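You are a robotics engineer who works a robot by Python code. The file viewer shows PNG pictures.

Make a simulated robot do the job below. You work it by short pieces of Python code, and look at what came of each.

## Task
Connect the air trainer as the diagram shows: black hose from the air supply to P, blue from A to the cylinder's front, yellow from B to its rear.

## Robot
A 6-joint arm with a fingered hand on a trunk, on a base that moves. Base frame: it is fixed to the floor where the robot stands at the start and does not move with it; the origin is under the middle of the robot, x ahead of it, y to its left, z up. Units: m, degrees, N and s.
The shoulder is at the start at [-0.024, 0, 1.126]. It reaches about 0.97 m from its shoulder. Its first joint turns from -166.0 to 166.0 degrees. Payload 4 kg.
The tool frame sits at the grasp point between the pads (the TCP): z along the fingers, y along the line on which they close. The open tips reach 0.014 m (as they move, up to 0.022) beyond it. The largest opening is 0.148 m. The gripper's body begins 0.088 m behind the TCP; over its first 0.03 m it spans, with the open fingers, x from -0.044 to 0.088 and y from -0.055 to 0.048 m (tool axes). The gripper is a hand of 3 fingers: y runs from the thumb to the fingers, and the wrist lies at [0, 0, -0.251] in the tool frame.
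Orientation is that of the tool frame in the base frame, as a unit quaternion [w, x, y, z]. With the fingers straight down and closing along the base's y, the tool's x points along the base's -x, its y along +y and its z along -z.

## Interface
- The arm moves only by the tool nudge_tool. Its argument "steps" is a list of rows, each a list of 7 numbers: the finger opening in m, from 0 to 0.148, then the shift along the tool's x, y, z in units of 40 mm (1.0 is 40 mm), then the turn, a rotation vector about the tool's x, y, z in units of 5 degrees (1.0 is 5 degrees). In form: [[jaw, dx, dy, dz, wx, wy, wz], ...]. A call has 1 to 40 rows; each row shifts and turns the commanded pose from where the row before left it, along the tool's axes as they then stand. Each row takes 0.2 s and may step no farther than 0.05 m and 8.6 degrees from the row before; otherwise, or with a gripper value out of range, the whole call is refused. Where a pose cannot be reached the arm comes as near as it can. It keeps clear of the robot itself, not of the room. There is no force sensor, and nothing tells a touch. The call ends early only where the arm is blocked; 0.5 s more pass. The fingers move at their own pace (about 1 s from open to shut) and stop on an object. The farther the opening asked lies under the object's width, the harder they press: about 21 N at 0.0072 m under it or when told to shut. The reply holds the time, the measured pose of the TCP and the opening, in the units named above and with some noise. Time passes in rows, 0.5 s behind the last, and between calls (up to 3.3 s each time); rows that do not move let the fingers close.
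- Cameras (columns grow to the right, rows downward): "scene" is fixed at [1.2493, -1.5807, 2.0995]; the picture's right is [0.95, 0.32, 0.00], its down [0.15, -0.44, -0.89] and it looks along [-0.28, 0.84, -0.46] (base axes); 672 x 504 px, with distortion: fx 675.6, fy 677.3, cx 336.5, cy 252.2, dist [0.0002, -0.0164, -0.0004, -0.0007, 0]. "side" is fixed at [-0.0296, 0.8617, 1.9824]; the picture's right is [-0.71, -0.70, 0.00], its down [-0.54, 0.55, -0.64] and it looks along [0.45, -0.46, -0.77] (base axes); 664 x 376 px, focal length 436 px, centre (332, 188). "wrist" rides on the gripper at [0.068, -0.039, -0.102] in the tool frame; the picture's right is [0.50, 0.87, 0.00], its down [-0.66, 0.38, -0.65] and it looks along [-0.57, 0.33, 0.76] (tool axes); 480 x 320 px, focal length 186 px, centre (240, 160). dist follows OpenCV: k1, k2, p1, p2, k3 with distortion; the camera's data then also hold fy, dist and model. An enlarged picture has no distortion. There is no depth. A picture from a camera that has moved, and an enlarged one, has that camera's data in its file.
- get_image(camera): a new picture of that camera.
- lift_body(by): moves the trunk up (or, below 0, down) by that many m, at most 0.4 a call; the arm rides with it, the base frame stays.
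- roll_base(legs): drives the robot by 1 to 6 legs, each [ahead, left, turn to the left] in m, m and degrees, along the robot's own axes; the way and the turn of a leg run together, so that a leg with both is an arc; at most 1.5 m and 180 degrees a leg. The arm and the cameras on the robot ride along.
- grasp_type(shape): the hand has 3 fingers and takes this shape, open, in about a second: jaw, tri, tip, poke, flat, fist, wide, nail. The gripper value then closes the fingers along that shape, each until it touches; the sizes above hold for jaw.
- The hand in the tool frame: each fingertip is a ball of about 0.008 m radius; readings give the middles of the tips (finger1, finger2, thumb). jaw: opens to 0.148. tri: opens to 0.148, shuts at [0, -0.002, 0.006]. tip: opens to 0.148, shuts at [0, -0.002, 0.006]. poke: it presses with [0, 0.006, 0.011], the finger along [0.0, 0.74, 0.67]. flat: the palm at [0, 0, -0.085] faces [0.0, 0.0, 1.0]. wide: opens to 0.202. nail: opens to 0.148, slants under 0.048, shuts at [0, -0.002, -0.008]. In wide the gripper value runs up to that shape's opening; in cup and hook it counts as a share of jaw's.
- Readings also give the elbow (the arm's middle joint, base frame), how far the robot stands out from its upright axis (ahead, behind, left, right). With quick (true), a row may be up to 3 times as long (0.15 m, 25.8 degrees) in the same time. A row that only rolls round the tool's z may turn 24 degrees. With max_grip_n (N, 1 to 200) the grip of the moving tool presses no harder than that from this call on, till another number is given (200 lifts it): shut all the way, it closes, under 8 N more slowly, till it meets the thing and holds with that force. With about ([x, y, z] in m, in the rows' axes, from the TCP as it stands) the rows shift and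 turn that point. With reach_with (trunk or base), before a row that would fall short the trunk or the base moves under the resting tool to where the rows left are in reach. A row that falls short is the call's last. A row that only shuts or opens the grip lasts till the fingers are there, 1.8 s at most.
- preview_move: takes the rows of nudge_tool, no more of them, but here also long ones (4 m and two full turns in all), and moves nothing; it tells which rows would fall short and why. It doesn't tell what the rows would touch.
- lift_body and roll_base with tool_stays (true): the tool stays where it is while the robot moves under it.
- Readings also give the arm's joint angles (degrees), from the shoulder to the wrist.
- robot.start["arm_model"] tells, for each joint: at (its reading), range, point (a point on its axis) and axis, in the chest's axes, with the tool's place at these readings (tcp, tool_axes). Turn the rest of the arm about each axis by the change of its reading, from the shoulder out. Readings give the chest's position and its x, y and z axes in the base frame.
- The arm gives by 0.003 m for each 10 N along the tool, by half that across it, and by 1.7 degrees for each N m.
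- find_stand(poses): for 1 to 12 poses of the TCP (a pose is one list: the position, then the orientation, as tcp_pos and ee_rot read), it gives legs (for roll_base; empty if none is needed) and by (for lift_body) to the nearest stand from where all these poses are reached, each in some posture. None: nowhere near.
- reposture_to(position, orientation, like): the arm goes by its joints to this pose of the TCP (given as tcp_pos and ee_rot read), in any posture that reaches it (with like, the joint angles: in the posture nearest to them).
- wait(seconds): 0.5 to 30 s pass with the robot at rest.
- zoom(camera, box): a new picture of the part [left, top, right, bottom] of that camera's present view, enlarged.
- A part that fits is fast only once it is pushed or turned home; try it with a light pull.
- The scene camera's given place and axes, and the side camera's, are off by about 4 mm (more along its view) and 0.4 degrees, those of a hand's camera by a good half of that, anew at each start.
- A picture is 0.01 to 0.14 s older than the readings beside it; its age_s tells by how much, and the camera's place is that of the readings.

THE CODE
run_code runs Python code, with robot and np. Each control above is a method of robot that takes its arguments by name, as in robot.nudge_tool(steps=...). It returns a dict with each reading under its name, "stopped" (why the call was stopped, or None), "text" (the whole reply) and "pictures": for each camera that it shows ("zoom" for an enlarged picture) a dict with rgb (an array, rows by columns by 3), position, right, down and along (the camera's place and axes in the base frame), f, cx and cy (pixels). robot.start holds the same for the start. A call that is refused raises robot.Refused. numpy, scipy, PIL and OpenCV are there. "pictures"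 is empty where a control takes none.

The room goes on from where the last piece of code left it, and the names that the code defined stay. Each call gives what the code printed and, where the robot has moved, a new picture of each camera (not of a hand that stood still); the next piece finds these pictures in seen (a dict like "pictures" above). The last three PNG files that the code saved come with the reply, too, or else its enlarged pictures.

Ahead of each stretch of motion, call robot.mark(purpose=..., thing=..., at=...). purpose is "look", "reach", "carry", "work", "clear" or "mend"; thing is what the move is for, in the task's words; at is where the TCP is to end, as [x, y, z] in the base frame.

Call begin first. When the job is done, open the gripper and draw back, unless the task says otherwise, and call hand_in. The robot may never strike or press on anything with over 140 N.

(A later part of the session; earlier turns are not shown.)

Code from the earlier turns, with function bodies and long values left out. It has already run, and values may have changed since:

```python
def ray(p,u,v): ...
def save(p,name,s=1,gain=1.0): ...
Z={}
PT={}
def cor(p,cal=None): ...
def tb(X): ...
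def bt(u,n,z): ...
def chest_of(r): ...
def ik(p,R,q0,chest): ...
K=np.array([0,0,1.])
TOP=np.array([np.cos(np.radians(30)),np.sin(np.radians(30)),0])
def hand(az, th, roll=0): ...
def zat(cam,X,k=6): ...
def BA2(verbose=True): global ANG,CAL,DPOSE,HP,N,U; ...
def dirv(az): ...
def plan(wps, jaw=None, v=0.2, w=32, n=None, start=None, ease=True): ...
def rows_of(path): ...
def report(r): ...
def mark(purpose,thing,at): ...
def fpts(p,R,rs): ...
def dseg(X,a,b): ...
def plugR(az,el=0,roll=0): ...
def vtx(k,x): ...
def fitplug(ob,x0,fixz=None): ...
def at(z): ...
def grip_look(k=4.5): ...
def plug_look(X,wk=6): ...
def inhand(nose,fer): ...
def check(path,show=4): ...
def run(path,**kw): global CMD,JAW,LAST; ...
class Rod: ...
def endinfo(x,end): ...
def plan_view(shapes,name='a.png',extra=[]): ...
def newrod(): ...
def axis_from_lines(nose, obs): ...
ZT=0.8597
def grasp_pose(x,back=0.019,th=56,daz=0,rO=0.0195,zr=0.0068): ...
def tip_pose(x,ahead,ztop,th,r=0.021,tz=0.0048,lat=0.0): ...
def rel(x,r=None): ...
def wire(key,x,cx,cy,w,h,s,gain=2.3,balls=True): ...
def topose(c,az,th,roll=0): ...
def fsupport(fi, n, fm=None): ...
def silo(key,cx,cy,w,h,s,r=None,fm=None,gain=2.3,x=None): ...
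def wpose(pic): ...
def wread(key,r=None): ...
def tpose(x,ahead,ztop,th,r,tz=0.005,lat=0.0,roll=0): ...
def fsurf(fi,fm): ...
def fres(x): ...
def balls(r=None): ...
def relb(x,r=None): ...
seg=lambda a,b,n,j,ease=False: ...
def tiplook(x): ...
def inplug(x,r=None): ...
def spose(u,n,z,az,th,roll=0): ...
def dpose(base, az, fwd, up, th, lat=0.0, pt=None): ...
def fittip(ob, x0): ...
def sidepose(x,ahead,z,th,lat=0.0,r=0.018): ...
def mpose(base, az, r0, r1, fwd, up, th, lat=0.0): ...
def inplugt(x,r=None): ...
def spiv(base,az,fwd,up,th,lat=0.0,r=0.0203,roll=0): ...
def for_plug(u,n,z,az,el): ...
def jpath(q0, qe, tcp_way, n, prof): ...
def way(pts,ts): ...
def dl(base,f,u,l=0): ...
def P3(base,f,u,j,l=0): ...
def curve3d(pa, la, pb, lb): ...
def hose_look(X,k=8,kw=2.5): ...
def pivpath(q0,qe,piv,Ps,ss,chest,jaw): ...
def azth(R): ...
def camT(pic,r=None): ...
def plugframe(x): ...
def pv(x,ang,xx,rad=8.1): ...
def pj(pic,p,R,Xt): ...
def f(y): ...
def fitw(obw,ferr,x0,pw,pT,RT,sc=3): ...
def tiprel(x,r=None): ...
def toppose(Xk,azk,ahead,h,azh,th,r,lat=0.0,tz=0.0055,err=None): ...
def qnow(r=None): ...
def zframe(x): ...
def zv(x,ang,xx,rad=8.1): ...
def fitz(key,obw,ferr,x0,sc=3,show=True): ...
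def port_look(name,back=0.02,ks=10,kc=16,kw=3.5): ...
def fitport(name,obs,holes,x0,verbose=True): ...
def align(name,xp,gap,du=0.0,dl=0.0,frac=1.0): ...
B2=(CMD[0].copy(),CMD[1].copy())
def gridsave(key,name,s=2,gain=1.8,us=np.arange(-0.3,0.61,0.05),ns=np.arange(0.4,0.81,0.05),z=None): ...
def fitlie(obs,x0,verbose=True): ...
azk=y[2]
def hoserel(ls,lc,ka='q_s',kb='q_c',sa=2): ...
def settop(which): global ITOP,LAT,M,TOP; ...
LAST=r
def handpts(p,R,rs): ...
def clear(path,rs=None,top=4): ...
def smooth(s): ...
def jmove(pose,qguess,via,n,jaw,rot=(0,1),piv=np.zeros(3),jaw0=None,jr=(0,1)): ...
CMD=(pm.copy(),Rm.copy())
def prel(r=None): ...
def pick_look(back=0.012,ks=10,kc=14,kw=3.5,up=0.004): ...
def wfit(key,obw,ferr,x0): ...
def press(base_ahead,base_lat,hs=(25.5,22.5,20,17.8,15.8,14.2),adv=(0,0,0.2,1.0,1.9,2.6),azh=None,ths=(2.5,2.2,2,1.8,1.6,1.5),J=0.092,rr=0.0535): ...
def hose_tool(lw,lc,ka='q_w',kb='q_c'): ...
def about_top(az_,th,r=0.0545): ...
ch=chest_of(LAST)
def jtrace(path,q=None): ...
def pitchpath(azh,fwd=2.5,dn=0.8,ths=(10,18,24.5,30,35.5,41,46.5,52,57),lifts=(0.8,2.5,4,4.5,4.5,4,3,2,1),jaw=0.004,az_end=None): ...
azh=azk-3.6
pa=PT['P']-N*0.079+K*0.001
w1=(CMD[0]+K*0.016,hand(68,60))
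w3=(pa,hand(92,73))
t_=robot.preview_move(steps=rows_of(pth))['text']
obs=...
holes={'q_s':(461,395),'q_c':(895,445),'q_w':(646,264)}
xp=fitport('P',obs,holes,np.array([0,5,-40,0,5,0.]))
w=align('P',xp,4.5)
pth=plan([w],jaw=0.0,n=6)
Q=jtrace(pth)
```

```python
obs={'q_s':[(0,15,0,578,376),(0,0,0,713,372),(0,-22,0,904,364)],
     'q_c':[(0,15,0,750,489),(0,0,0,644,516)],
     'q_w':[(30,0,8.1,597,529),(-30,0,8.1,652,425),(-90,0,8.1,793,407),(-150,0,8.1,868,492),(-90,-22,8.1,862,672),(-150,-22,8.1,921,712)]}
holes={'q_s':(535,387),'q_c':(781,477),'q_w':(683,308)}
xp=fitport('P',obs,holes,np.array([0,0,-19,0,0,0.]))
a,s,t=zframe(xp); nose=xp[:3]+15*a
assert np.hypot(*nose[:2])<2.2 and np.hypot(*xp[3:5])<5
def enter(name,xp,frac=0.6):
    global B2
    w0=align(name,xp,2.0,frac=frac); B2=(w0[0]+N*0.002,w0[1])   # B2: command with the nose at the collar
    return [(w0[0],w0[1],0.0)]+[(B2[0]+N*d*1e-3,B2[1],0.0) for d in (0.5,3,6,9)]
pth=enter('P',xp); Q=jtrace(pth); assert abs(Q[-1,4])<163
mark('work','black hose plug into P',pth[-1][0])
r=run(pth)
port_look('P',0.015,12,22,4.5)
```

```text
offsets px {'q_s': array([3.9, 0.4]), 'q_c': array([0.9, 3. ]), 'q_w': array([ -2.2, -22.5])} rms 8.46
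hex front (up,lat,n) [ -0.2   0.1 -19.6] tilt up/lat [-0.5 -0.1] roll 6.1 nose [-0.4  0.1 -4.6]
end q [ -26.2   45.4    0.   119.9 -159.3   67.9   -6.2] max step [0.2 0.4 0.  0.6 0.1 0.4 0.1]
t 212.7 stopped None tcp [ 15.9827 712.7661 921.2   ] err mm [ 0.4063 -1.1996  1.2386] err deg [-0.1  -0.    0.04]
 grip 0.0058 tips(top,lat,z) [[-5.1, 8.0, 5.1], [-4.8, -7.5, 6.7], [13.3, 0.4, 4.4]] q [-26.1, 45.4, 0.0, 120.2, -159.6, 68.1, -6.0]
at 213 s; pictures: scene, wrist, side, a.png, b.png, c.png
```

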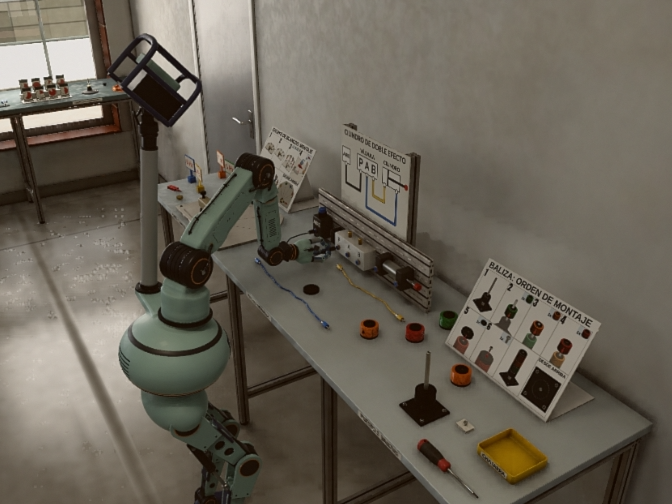

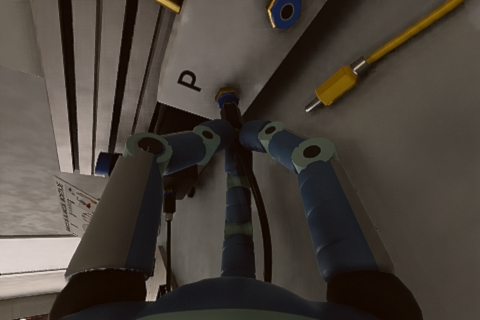

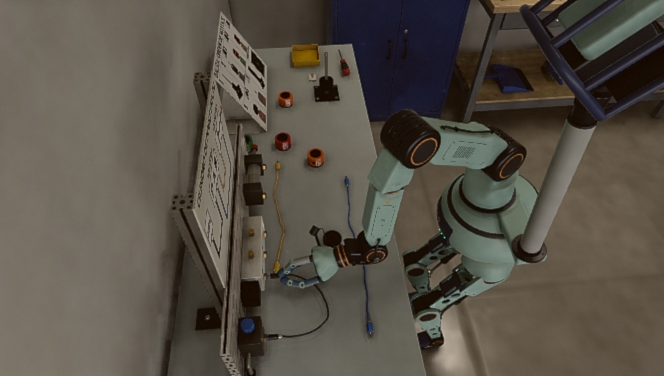

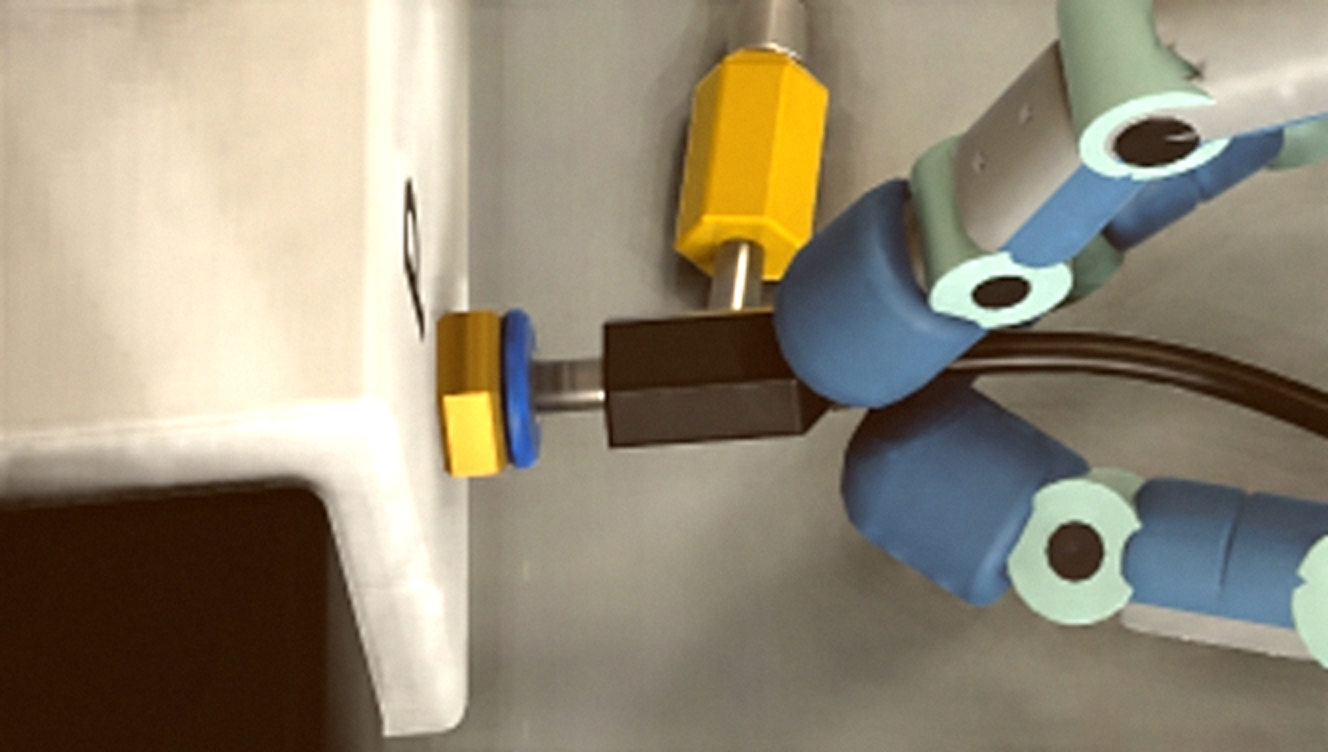

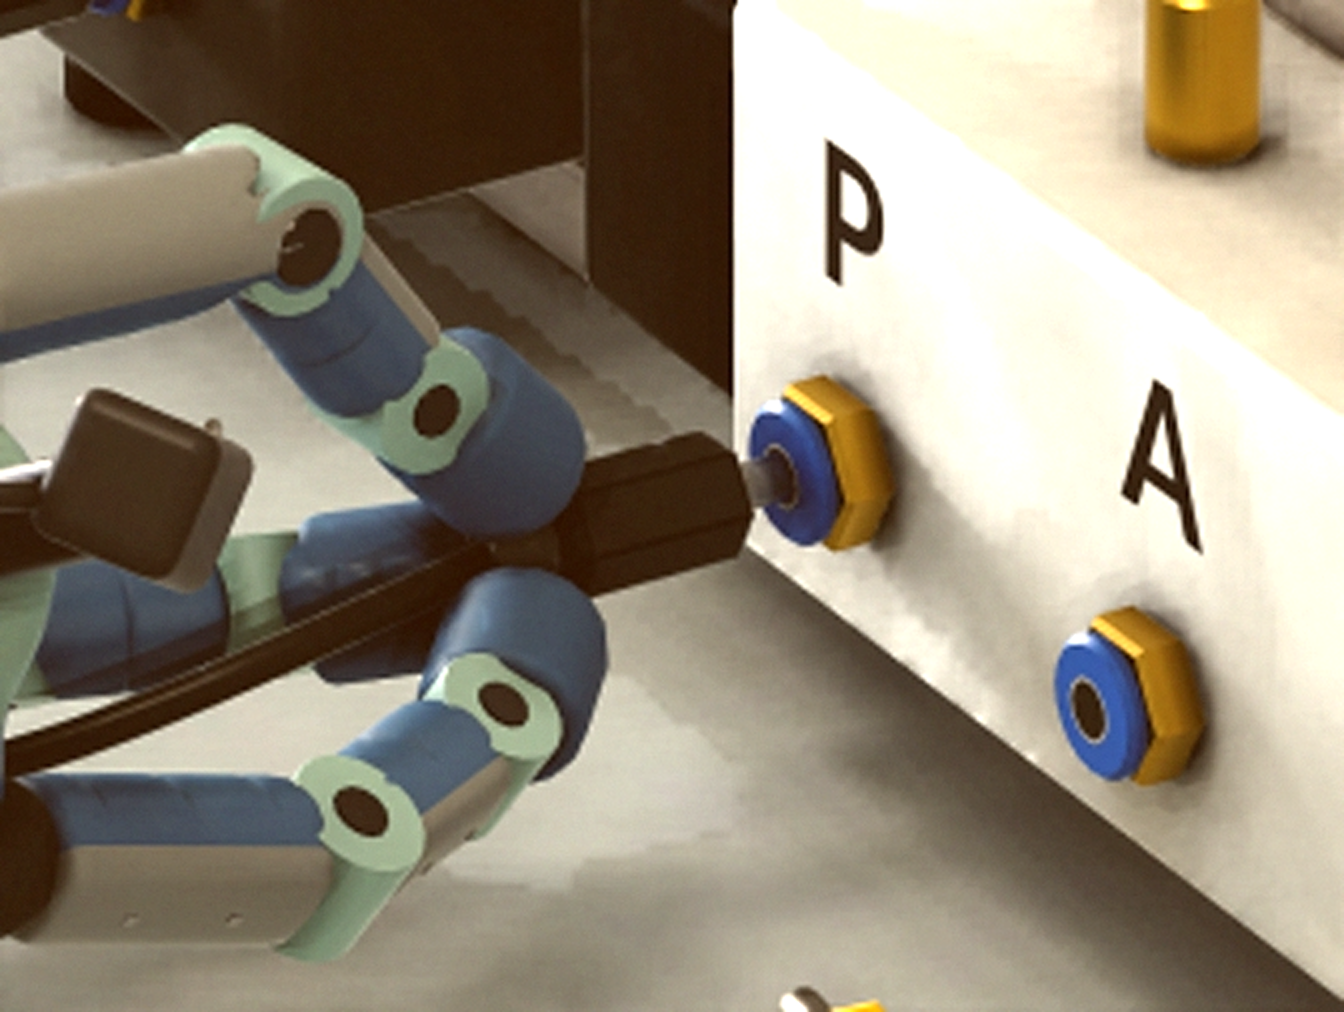

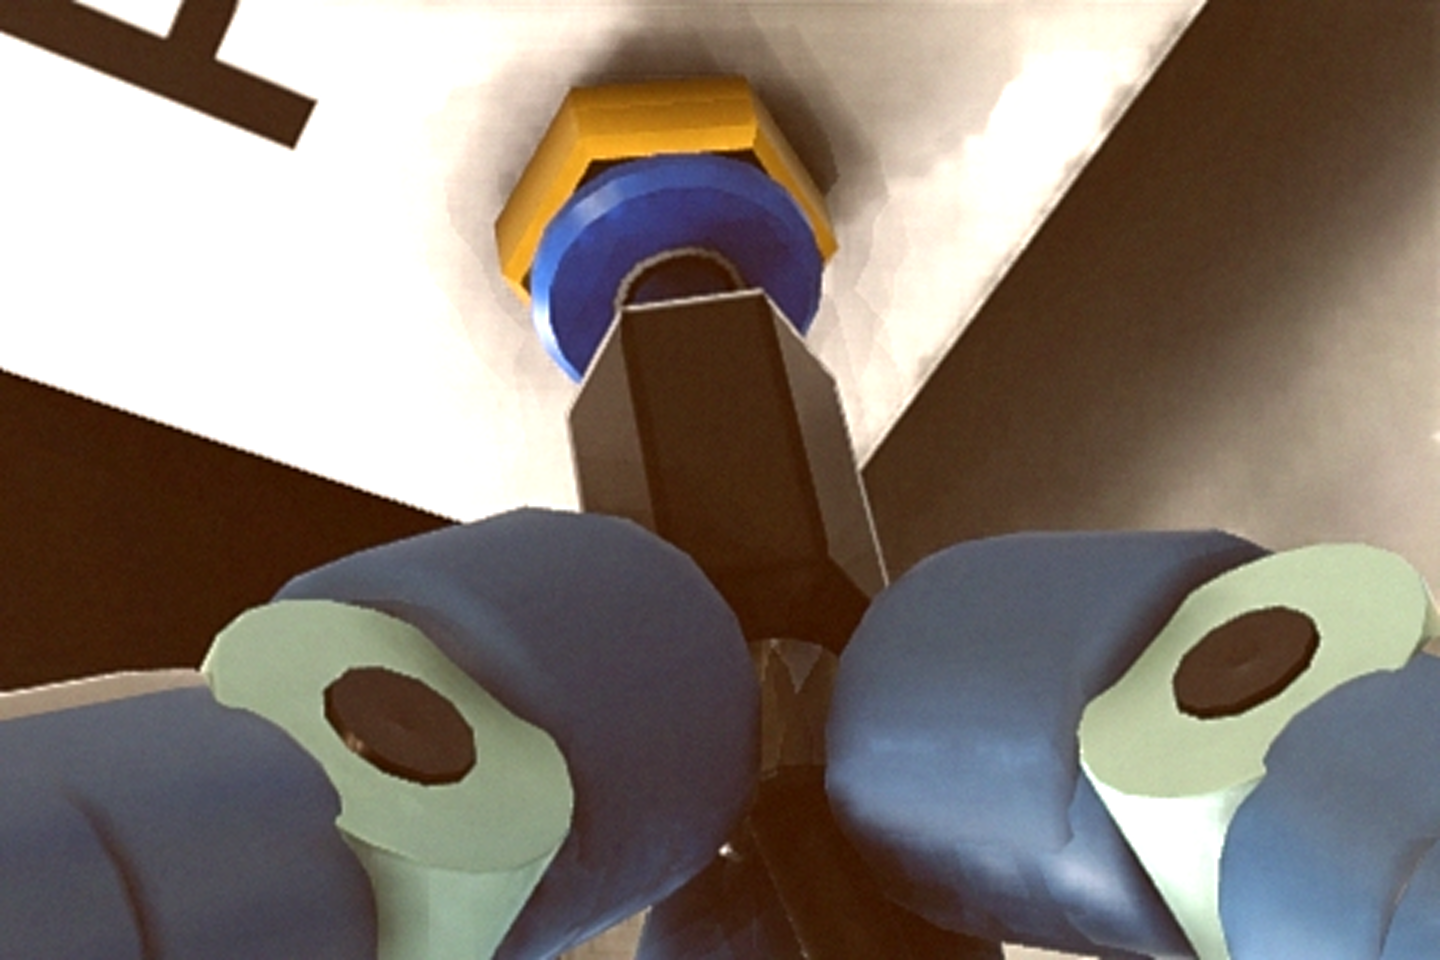

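```python
pth=[(B2[0]+N*d*1e-3,B2[1],0.0) for d in (9.5,12,15,18,21,23.5)]
mark('work','black hose plug into P',pth[-1][0])
r=run(pth,max_grip_n=14)
port_look('P',0.015,12,22,4.5)
```

```text
t 214.2 stopped None tcp [ 17.3413 722.2279 919.5   ] err mm [ 1.7649 -6.2379 -0.4614] err deg [-0.08 -0.07  0.13]
 grip 0.0054 tips(top,lat,z) [[-4.6, 7.5, 5.8], [-4.8, -7.5, 6.7], [11.6, -0.2, 5.4]] q [-25.4, 45.8, 0.0, 118.4, -160.2, 66.6, -6.4]
at 214 s; pictures: scene, wrist, side, a.png, b.png, c.png
```

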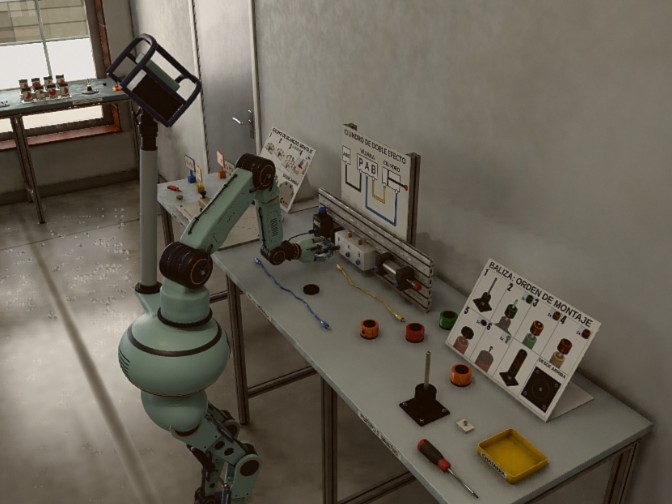

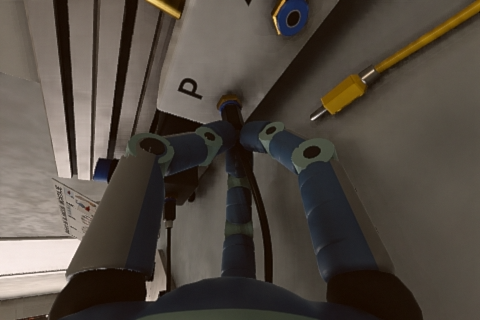

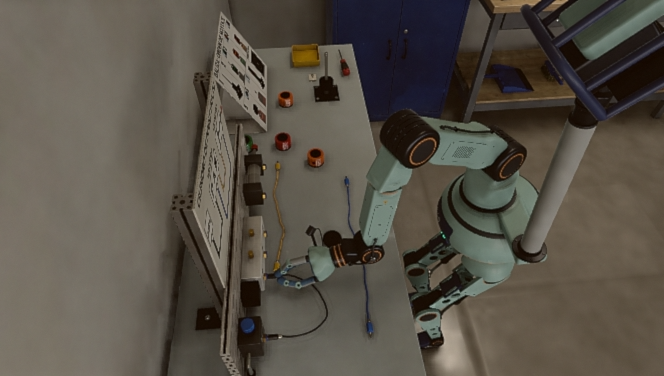

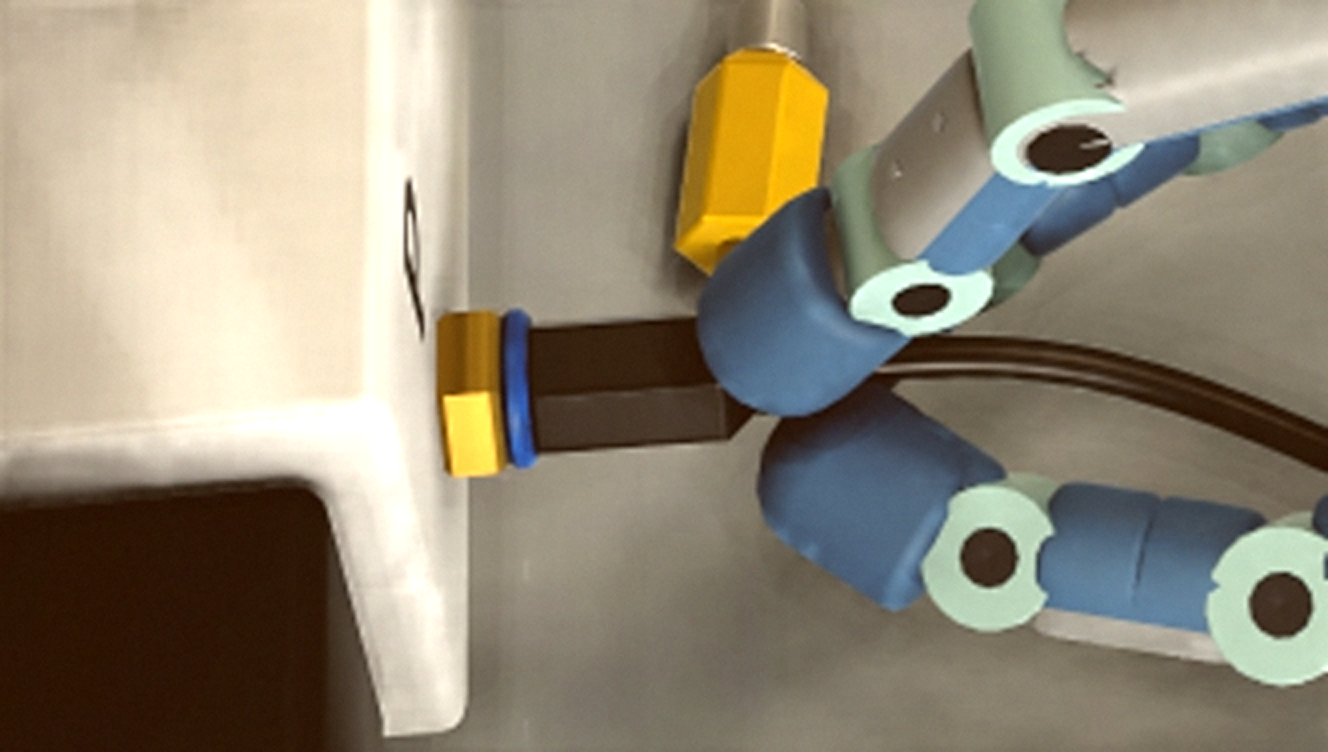

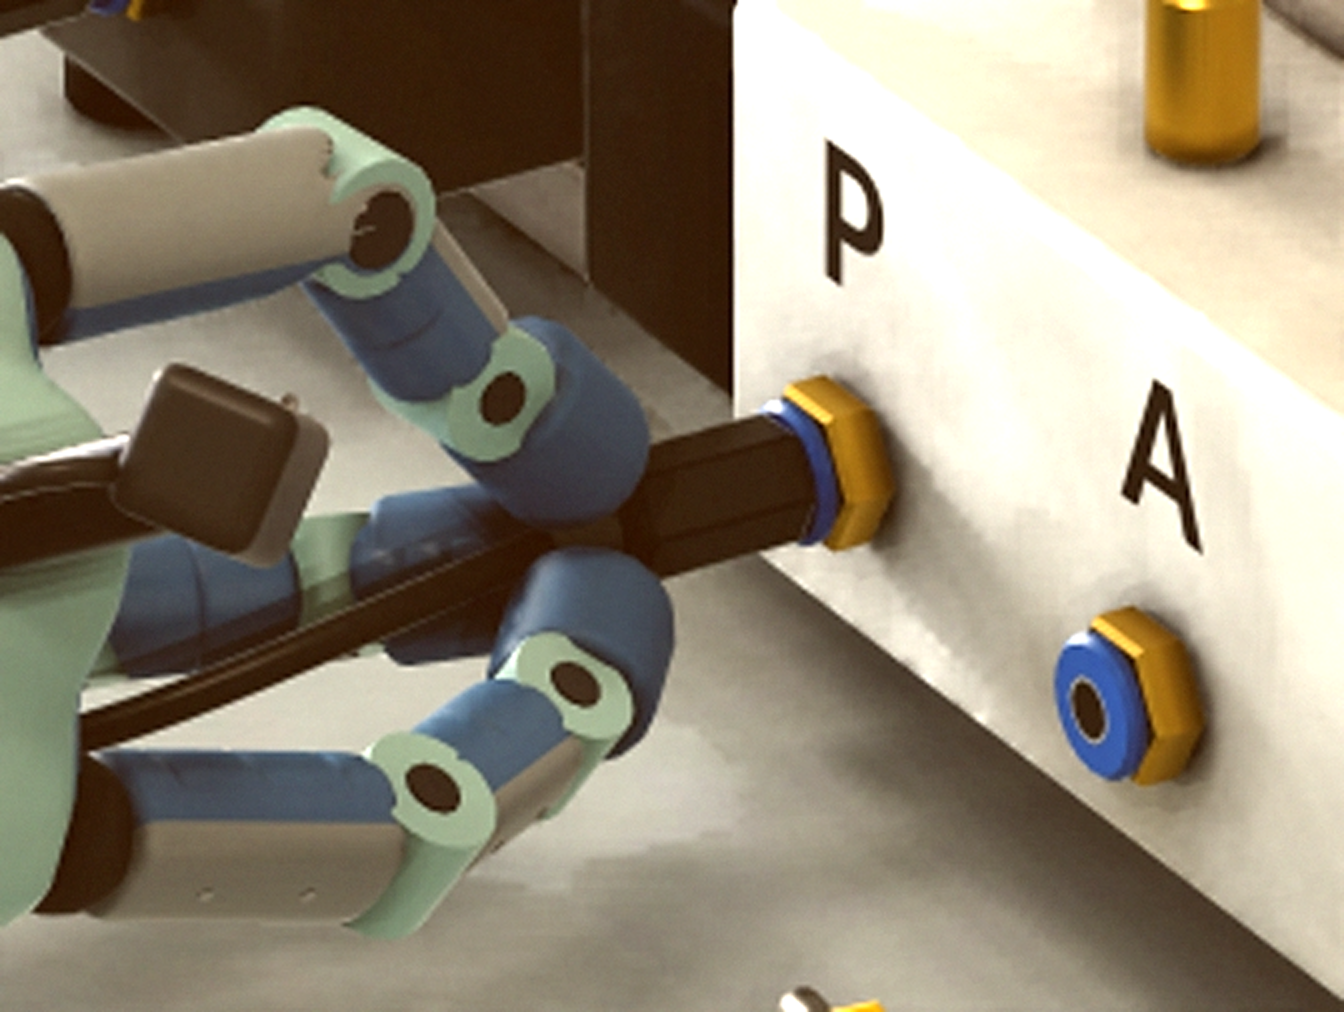

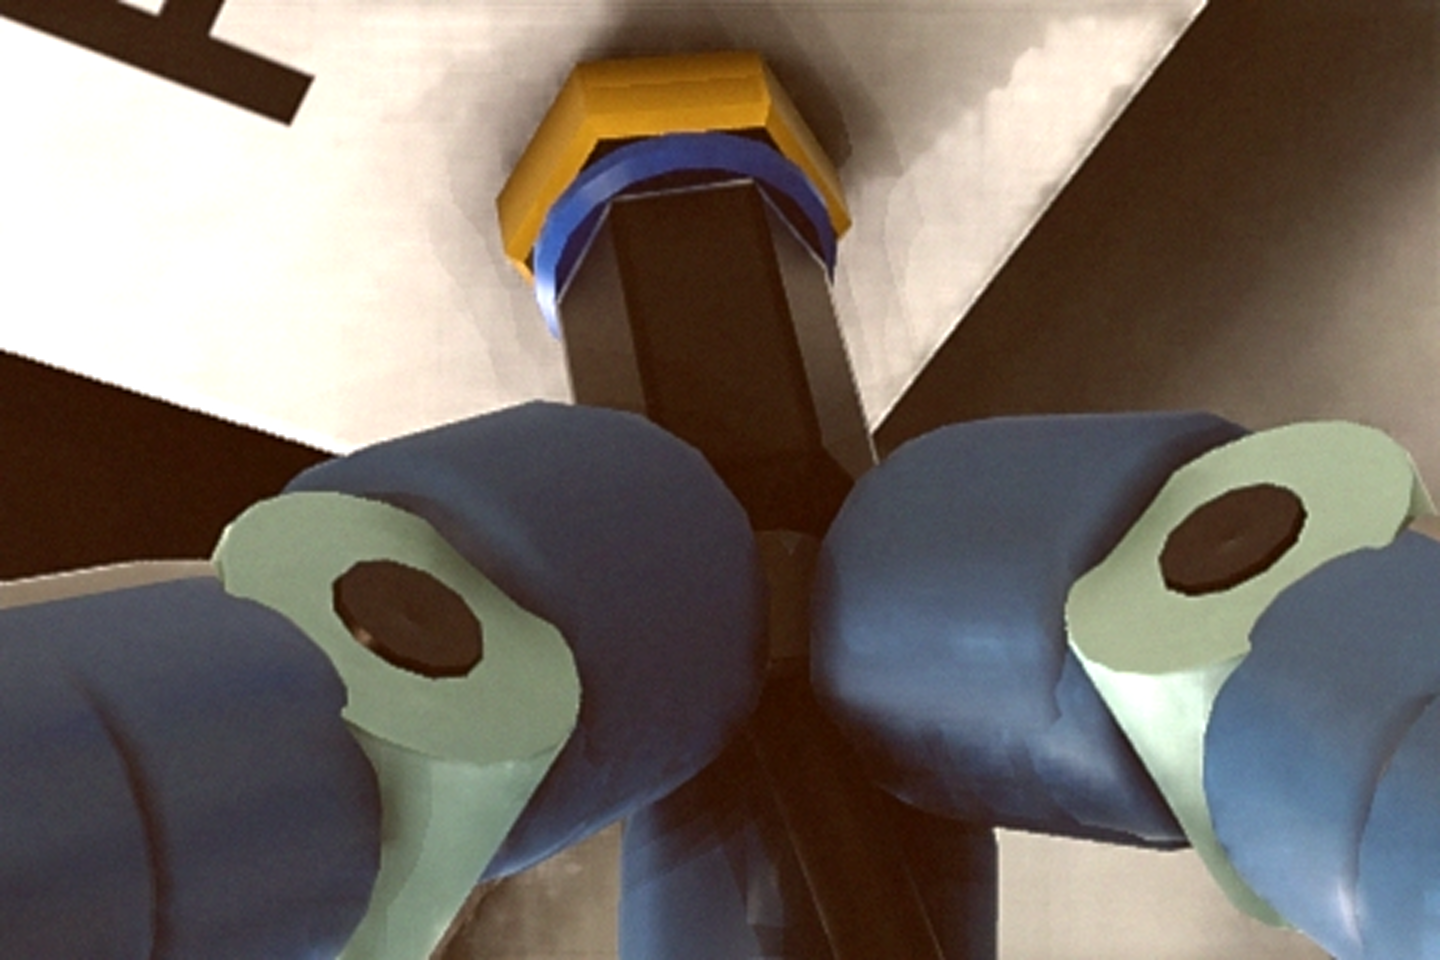

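```python
pth=[(B2[0]+N*d*1e-3,B2[1],0.0) for d in (19.5,15.5,12.8)]
mark('work','light pull on the black hose plug',pth[-1][0])
r=run(pth)
Z['q_s']=zat('side',PT['P']-N*0.015,12); save(Z['q_s'],'a.png',2,2.0)
Xc=bt(0.18,0.62,ZT)
Z['o_s']=zat('side',Xc,2.2); Z['o_c']=zat('scene',Xc,3.2)
gridsave('o_s','b.png'); gridsave('o_c','c.png')
```

```text
t 215.2 stopped None tcp [ 16.291  720.0514 919.7   ] err mm [ 0.7147  2.2857 -0.2614] err deg [0.05 0.06 0.03]
 grip 0.0053 tips(top,lat,z) [[-4.6, 7.5, 5.8], [-4.8, -7.5, 6.7], [11.6, -0.2, 5.4]] q [-25.6, 45.7, 0.0, 119.1, -159.9, 67.4, -6.2]
at 215 s; pictures: scene, wrist, side, a.png, b.png, c.png
```

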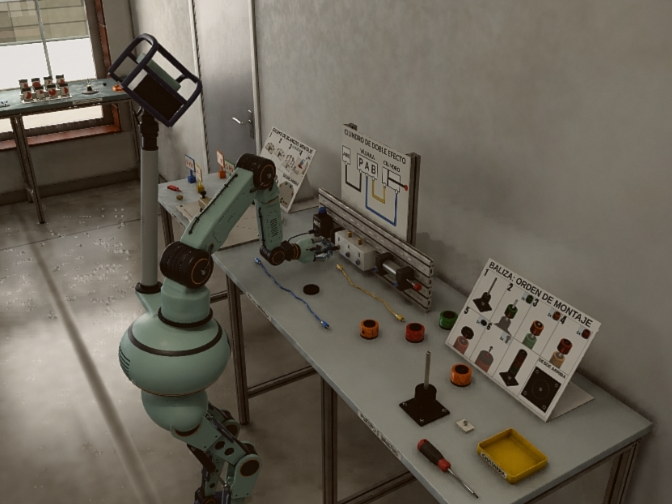

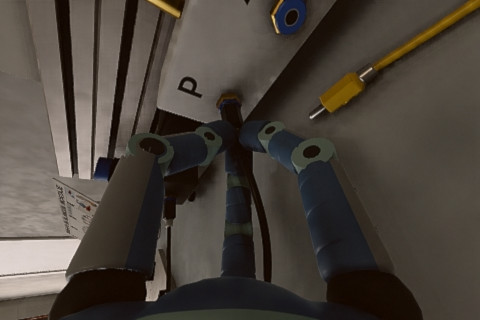

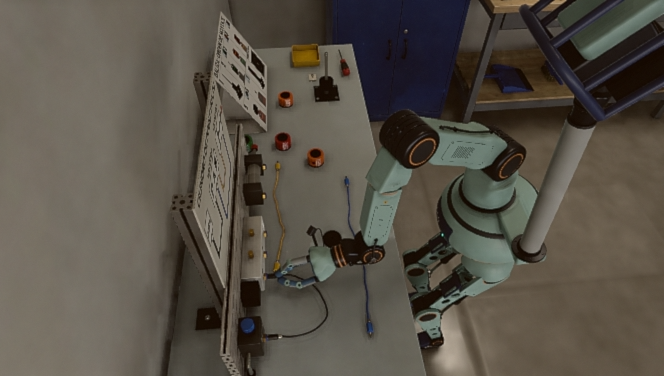

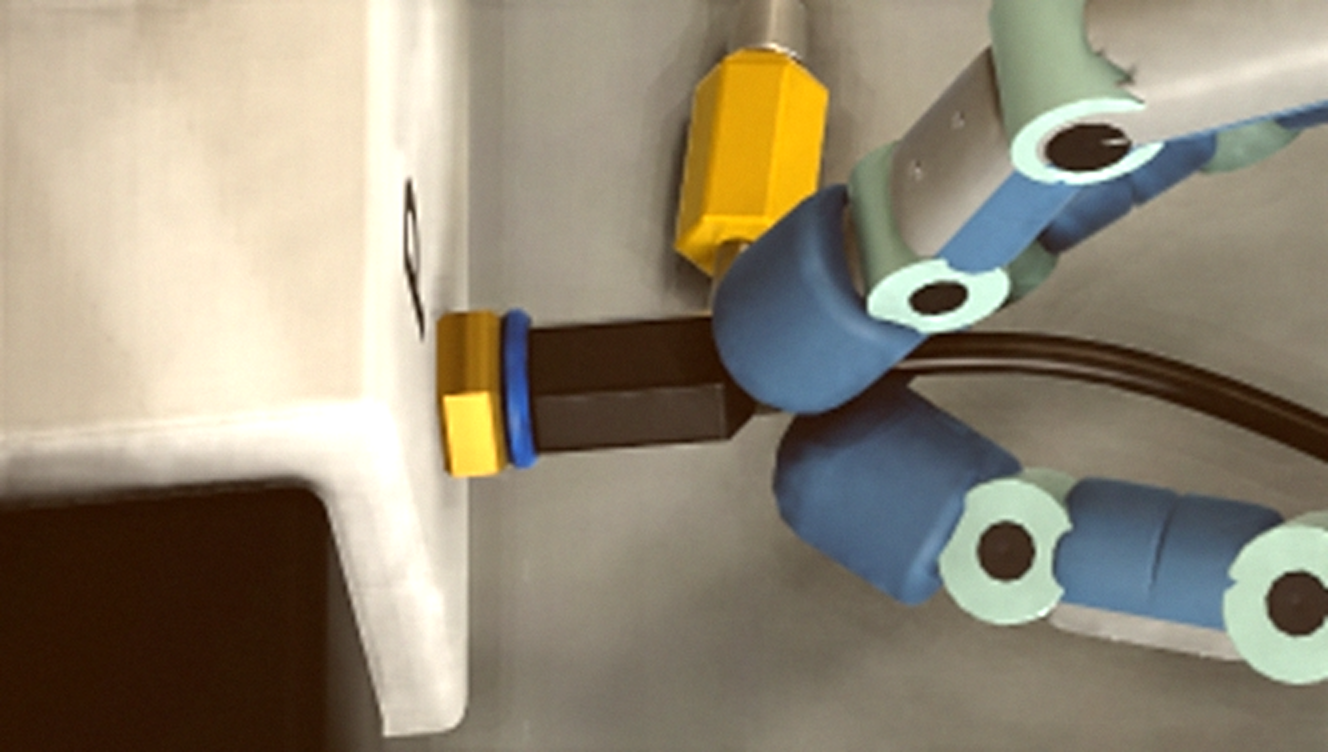

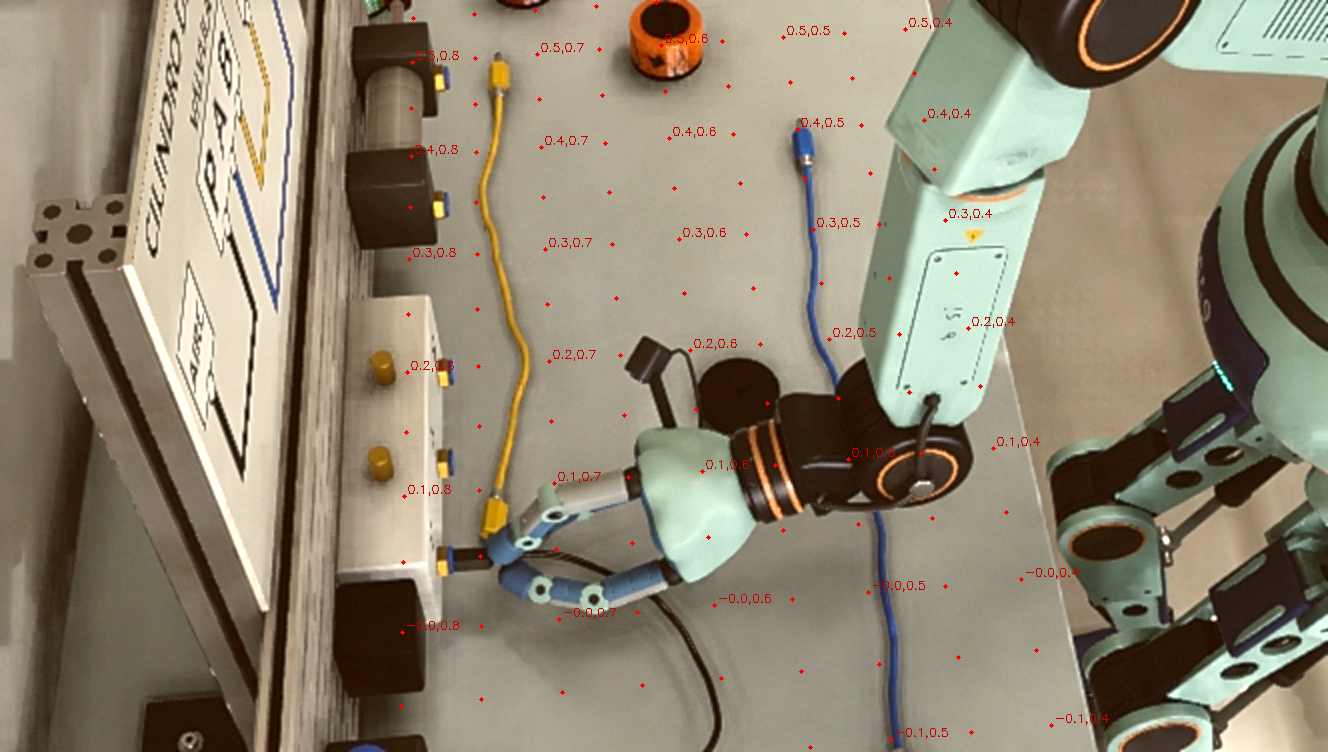

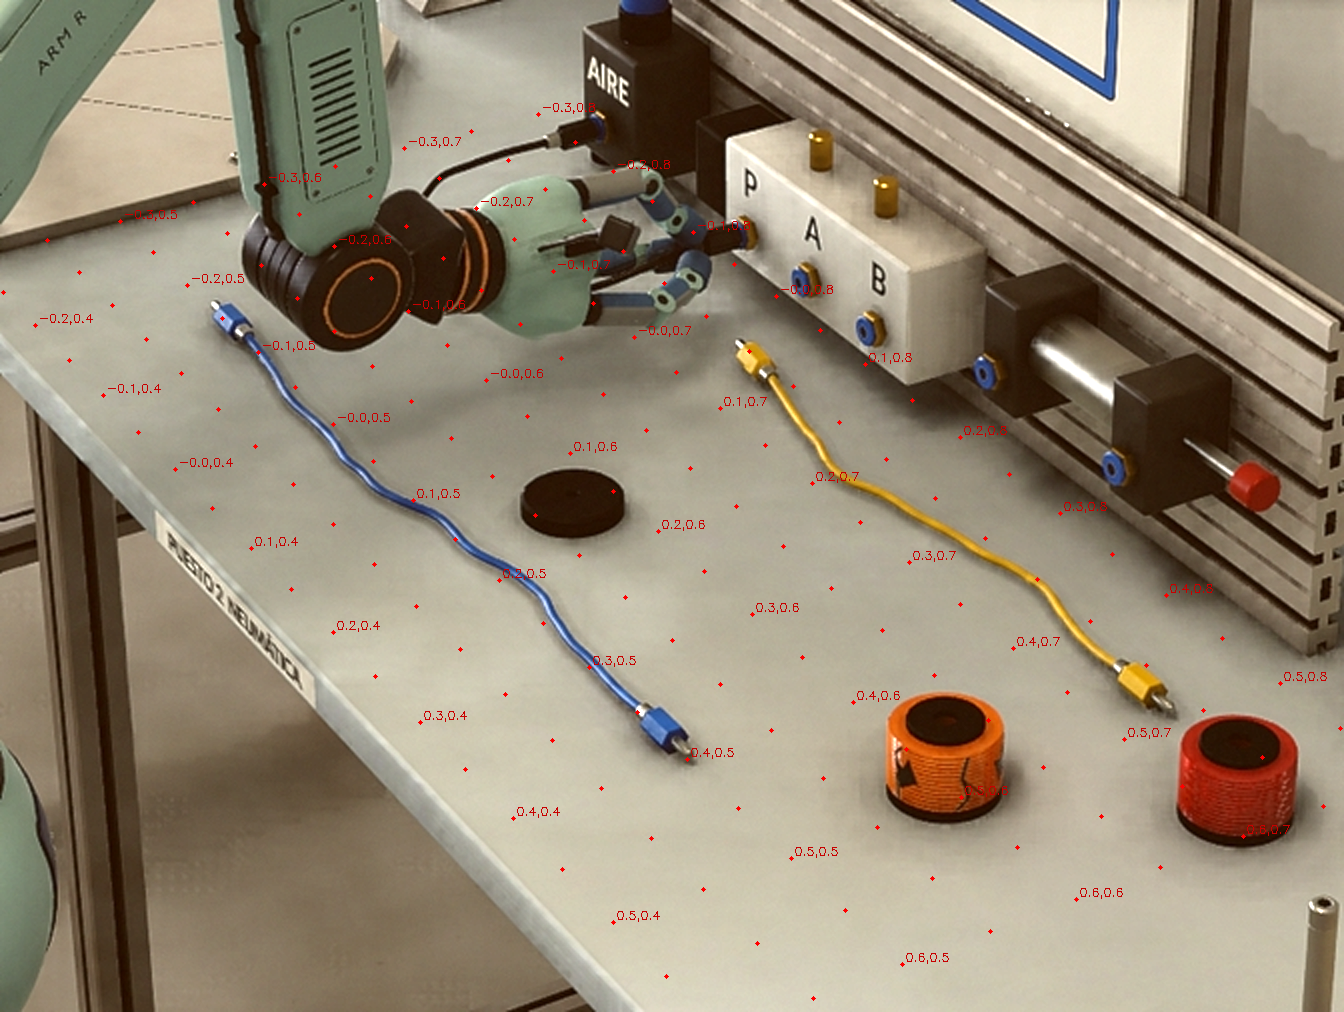

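```python
def trace(key,col,z=0.0025,s=1):
    """table coordinates of the pixels of a coloured hose"""
    im=Z[key]['rgb'].astype(float); p=cor(Z[key])
    r_,g_,b_=im[...,0],im[...,1],im[...,2]
    m={'y':(r_>b_*1.9+10)&(g_>b_*1.5+5),'b':(b_>r_*1.25+6)}[col]
    ys,xs=np.nonzero(m); out=[]
    for x_,y_ in zip(xs[::s],ys[::s]):
        o_,d_=ray(p,x_,y_); X=o_+d_*(ZT+z-o_[2])/d_[2]; out.append(tb(X)[:2])
    return np.array(out)
Y=trace('o_s','y')
for u0 in np.arange(0.10,0.46,0.02):
    m=(abs(Y[:,0]-u0)<0.004)&(Y[:,1]<0.75)&(Y[:,1]>0.69)
    if m.sum(): print(round(u0,2),round(np.median(Y[m,1]),4),m.sum())
settop('f1'); ch=chest_of(LAST)
PIV=-0.00675*TOP+np.array([0,0,0.0057])
def notch(u,n,h,az_,th=40):
    R=hand(az_,th); return (bt(u,n,ZT+h*1e-3)-R@PIV,R)
for a_ in [(0.195,0.719,10,160),(0.195,0.719,10,150),(0.17,0.665,10,150),(0.115,0.685,10,160),(0.07,0.655,10,185),(0.03,0.60,10,200),(-0.05,0.555,10,192)]:
    p,R=notch(*a_); print(a_,np.round(ik(p,R,np.array([0,40,0,100,70,45,-55.]),ch)[0])); clear([(p,R,0.016)])
```

```text
0.1 0.7375 13
0.12 0.7332 26
0.14 0.7287 23
0.16 0.7256 22
0.18 0.721 22
0.2 0.7177 17
0.22 0.7214 20
0.24 0.7269 20
0.26 0.7293 21
0.28 0.7334 17
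0.3 0.7374 14
0.32 0.7387 17
0.34 0.7444 18
0.36 0.7472 17
0.38 0.7424 15
0.4 0.7376 16
0.42 0.7343 18
0.44 0.7339 20
(0.195, 0.719, 10, 160) [ 12.  46.   0.  89.  59.  50. -67.]
clear mm: [('table', 0, 0, 'fing'), ('cREAR', 13, 0, 'body'), ('cyl', 23, 0, 'body'), ('cB', 26, 0, 'fing')]
(0.195, 0.719, 10, 150) [ 11.  43.   0.  95.  68.  43. -67.]
clear mm: [('table', 0, 0, 'fing'), ('cB', 23, 0, 'fing'), ('cREAR', 25, 0, 'body'), ('valve', 32, 0, 'fing')]
(0.17, 0.665, 10, 150) [ 10.  38.   0. 108.  77.  40. -78.]
clear mm: [('table', 0, 0, 'fing'), ('disc', 16, 0, 'fing'), ('cB', 76, 0, 'fing'), ('cREAR', 82, 0, 'body')]
(0.115, 0.685, 10, 160) [  4.  41.   0. 100.  68.  43. -71.]
clear mm: [('table', 0, 0, 'fing'), ('disc', 25, 0, 'fing'), ('cB', 43, 0, 'fing'), ('valve', 51, 0, 'fing')]
(0.07, 0.655, 10, 185) [  0.  45.   0.  91.  52.  55. -73.]
clear mm: [('table', 0, 0, 'fing'), ('disc', 23, 0, 'fing'), ('cA', 53, 0, 'fing'), ('cB', 54, 0, 'body')]
(0.03, 0.6, 10, 200) [ -5.  43.   0.  94.  46.  58. -79.]
clear mm: [('table', 0, 0, 'fing'), ('disc', 34, 0, 'fing'), ('cA', 91, 0, 'body'), ('valve', 98, 0, 'body')]
(-0.05, 0.555, 10, 192) [-14.  39.   0. 106.  60.  45. -79.]
clear mm: [('table', 0, 0, 'fing'), ('disc', 88, 0, 'body'), ('cP', 144, 0, 'body'), ('valve', 152, 0, 'body')]
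at 215 s; pictures: none, as the robot has not moved
```

```python
Z['o_s']=zat('side',bt(0.17,0.62,ZT),1.9); Z['o_c']=zat('scene',bt(0.17,0.62,ZT),3.2)
save(Z['o_s'],'a.png',2,1.6); save(Z['o_c'],'b.png',2,1.8)
print(LAST['text'])
```

```text
t: 215.2
tcp_pos: [0.4734, 0.5428, 0.9197]
ee_rot: [-0.578, 0.764, -0.228, 0.173]
grip_width: 0.0053
shape: jaw
fingertips: [[0.0075, 0.0046, 0.0058], [-0.0075, 0.0048, 0.0067], [-0.0002, -0.0116, 0.0054]]
joint angles: [-25.6, 45.7, 0.0, 119.1, -159.9, 67.4, -6.2]
elbow: [0.337, 0.2483, 1.3246]
joints allow a turn about the tool's z of: [170.0, -160.0]
trunk travel left (down, up): [-0.275, 0.041]
robot x, y, heading: [0.2614, -0.0378, 49.5]
stands out: [0.601, 0.277, 0.339, 0.26]
chest position: [0.2242, -0.0793, 1.1299]
chest axes: [[0.642, 0.7552, -0.132], [-0.7619, 0.6477, 0.0], [0.0855, 0.1005, 0.9913]]
at 215 s; pictures: a.png, b.png
```

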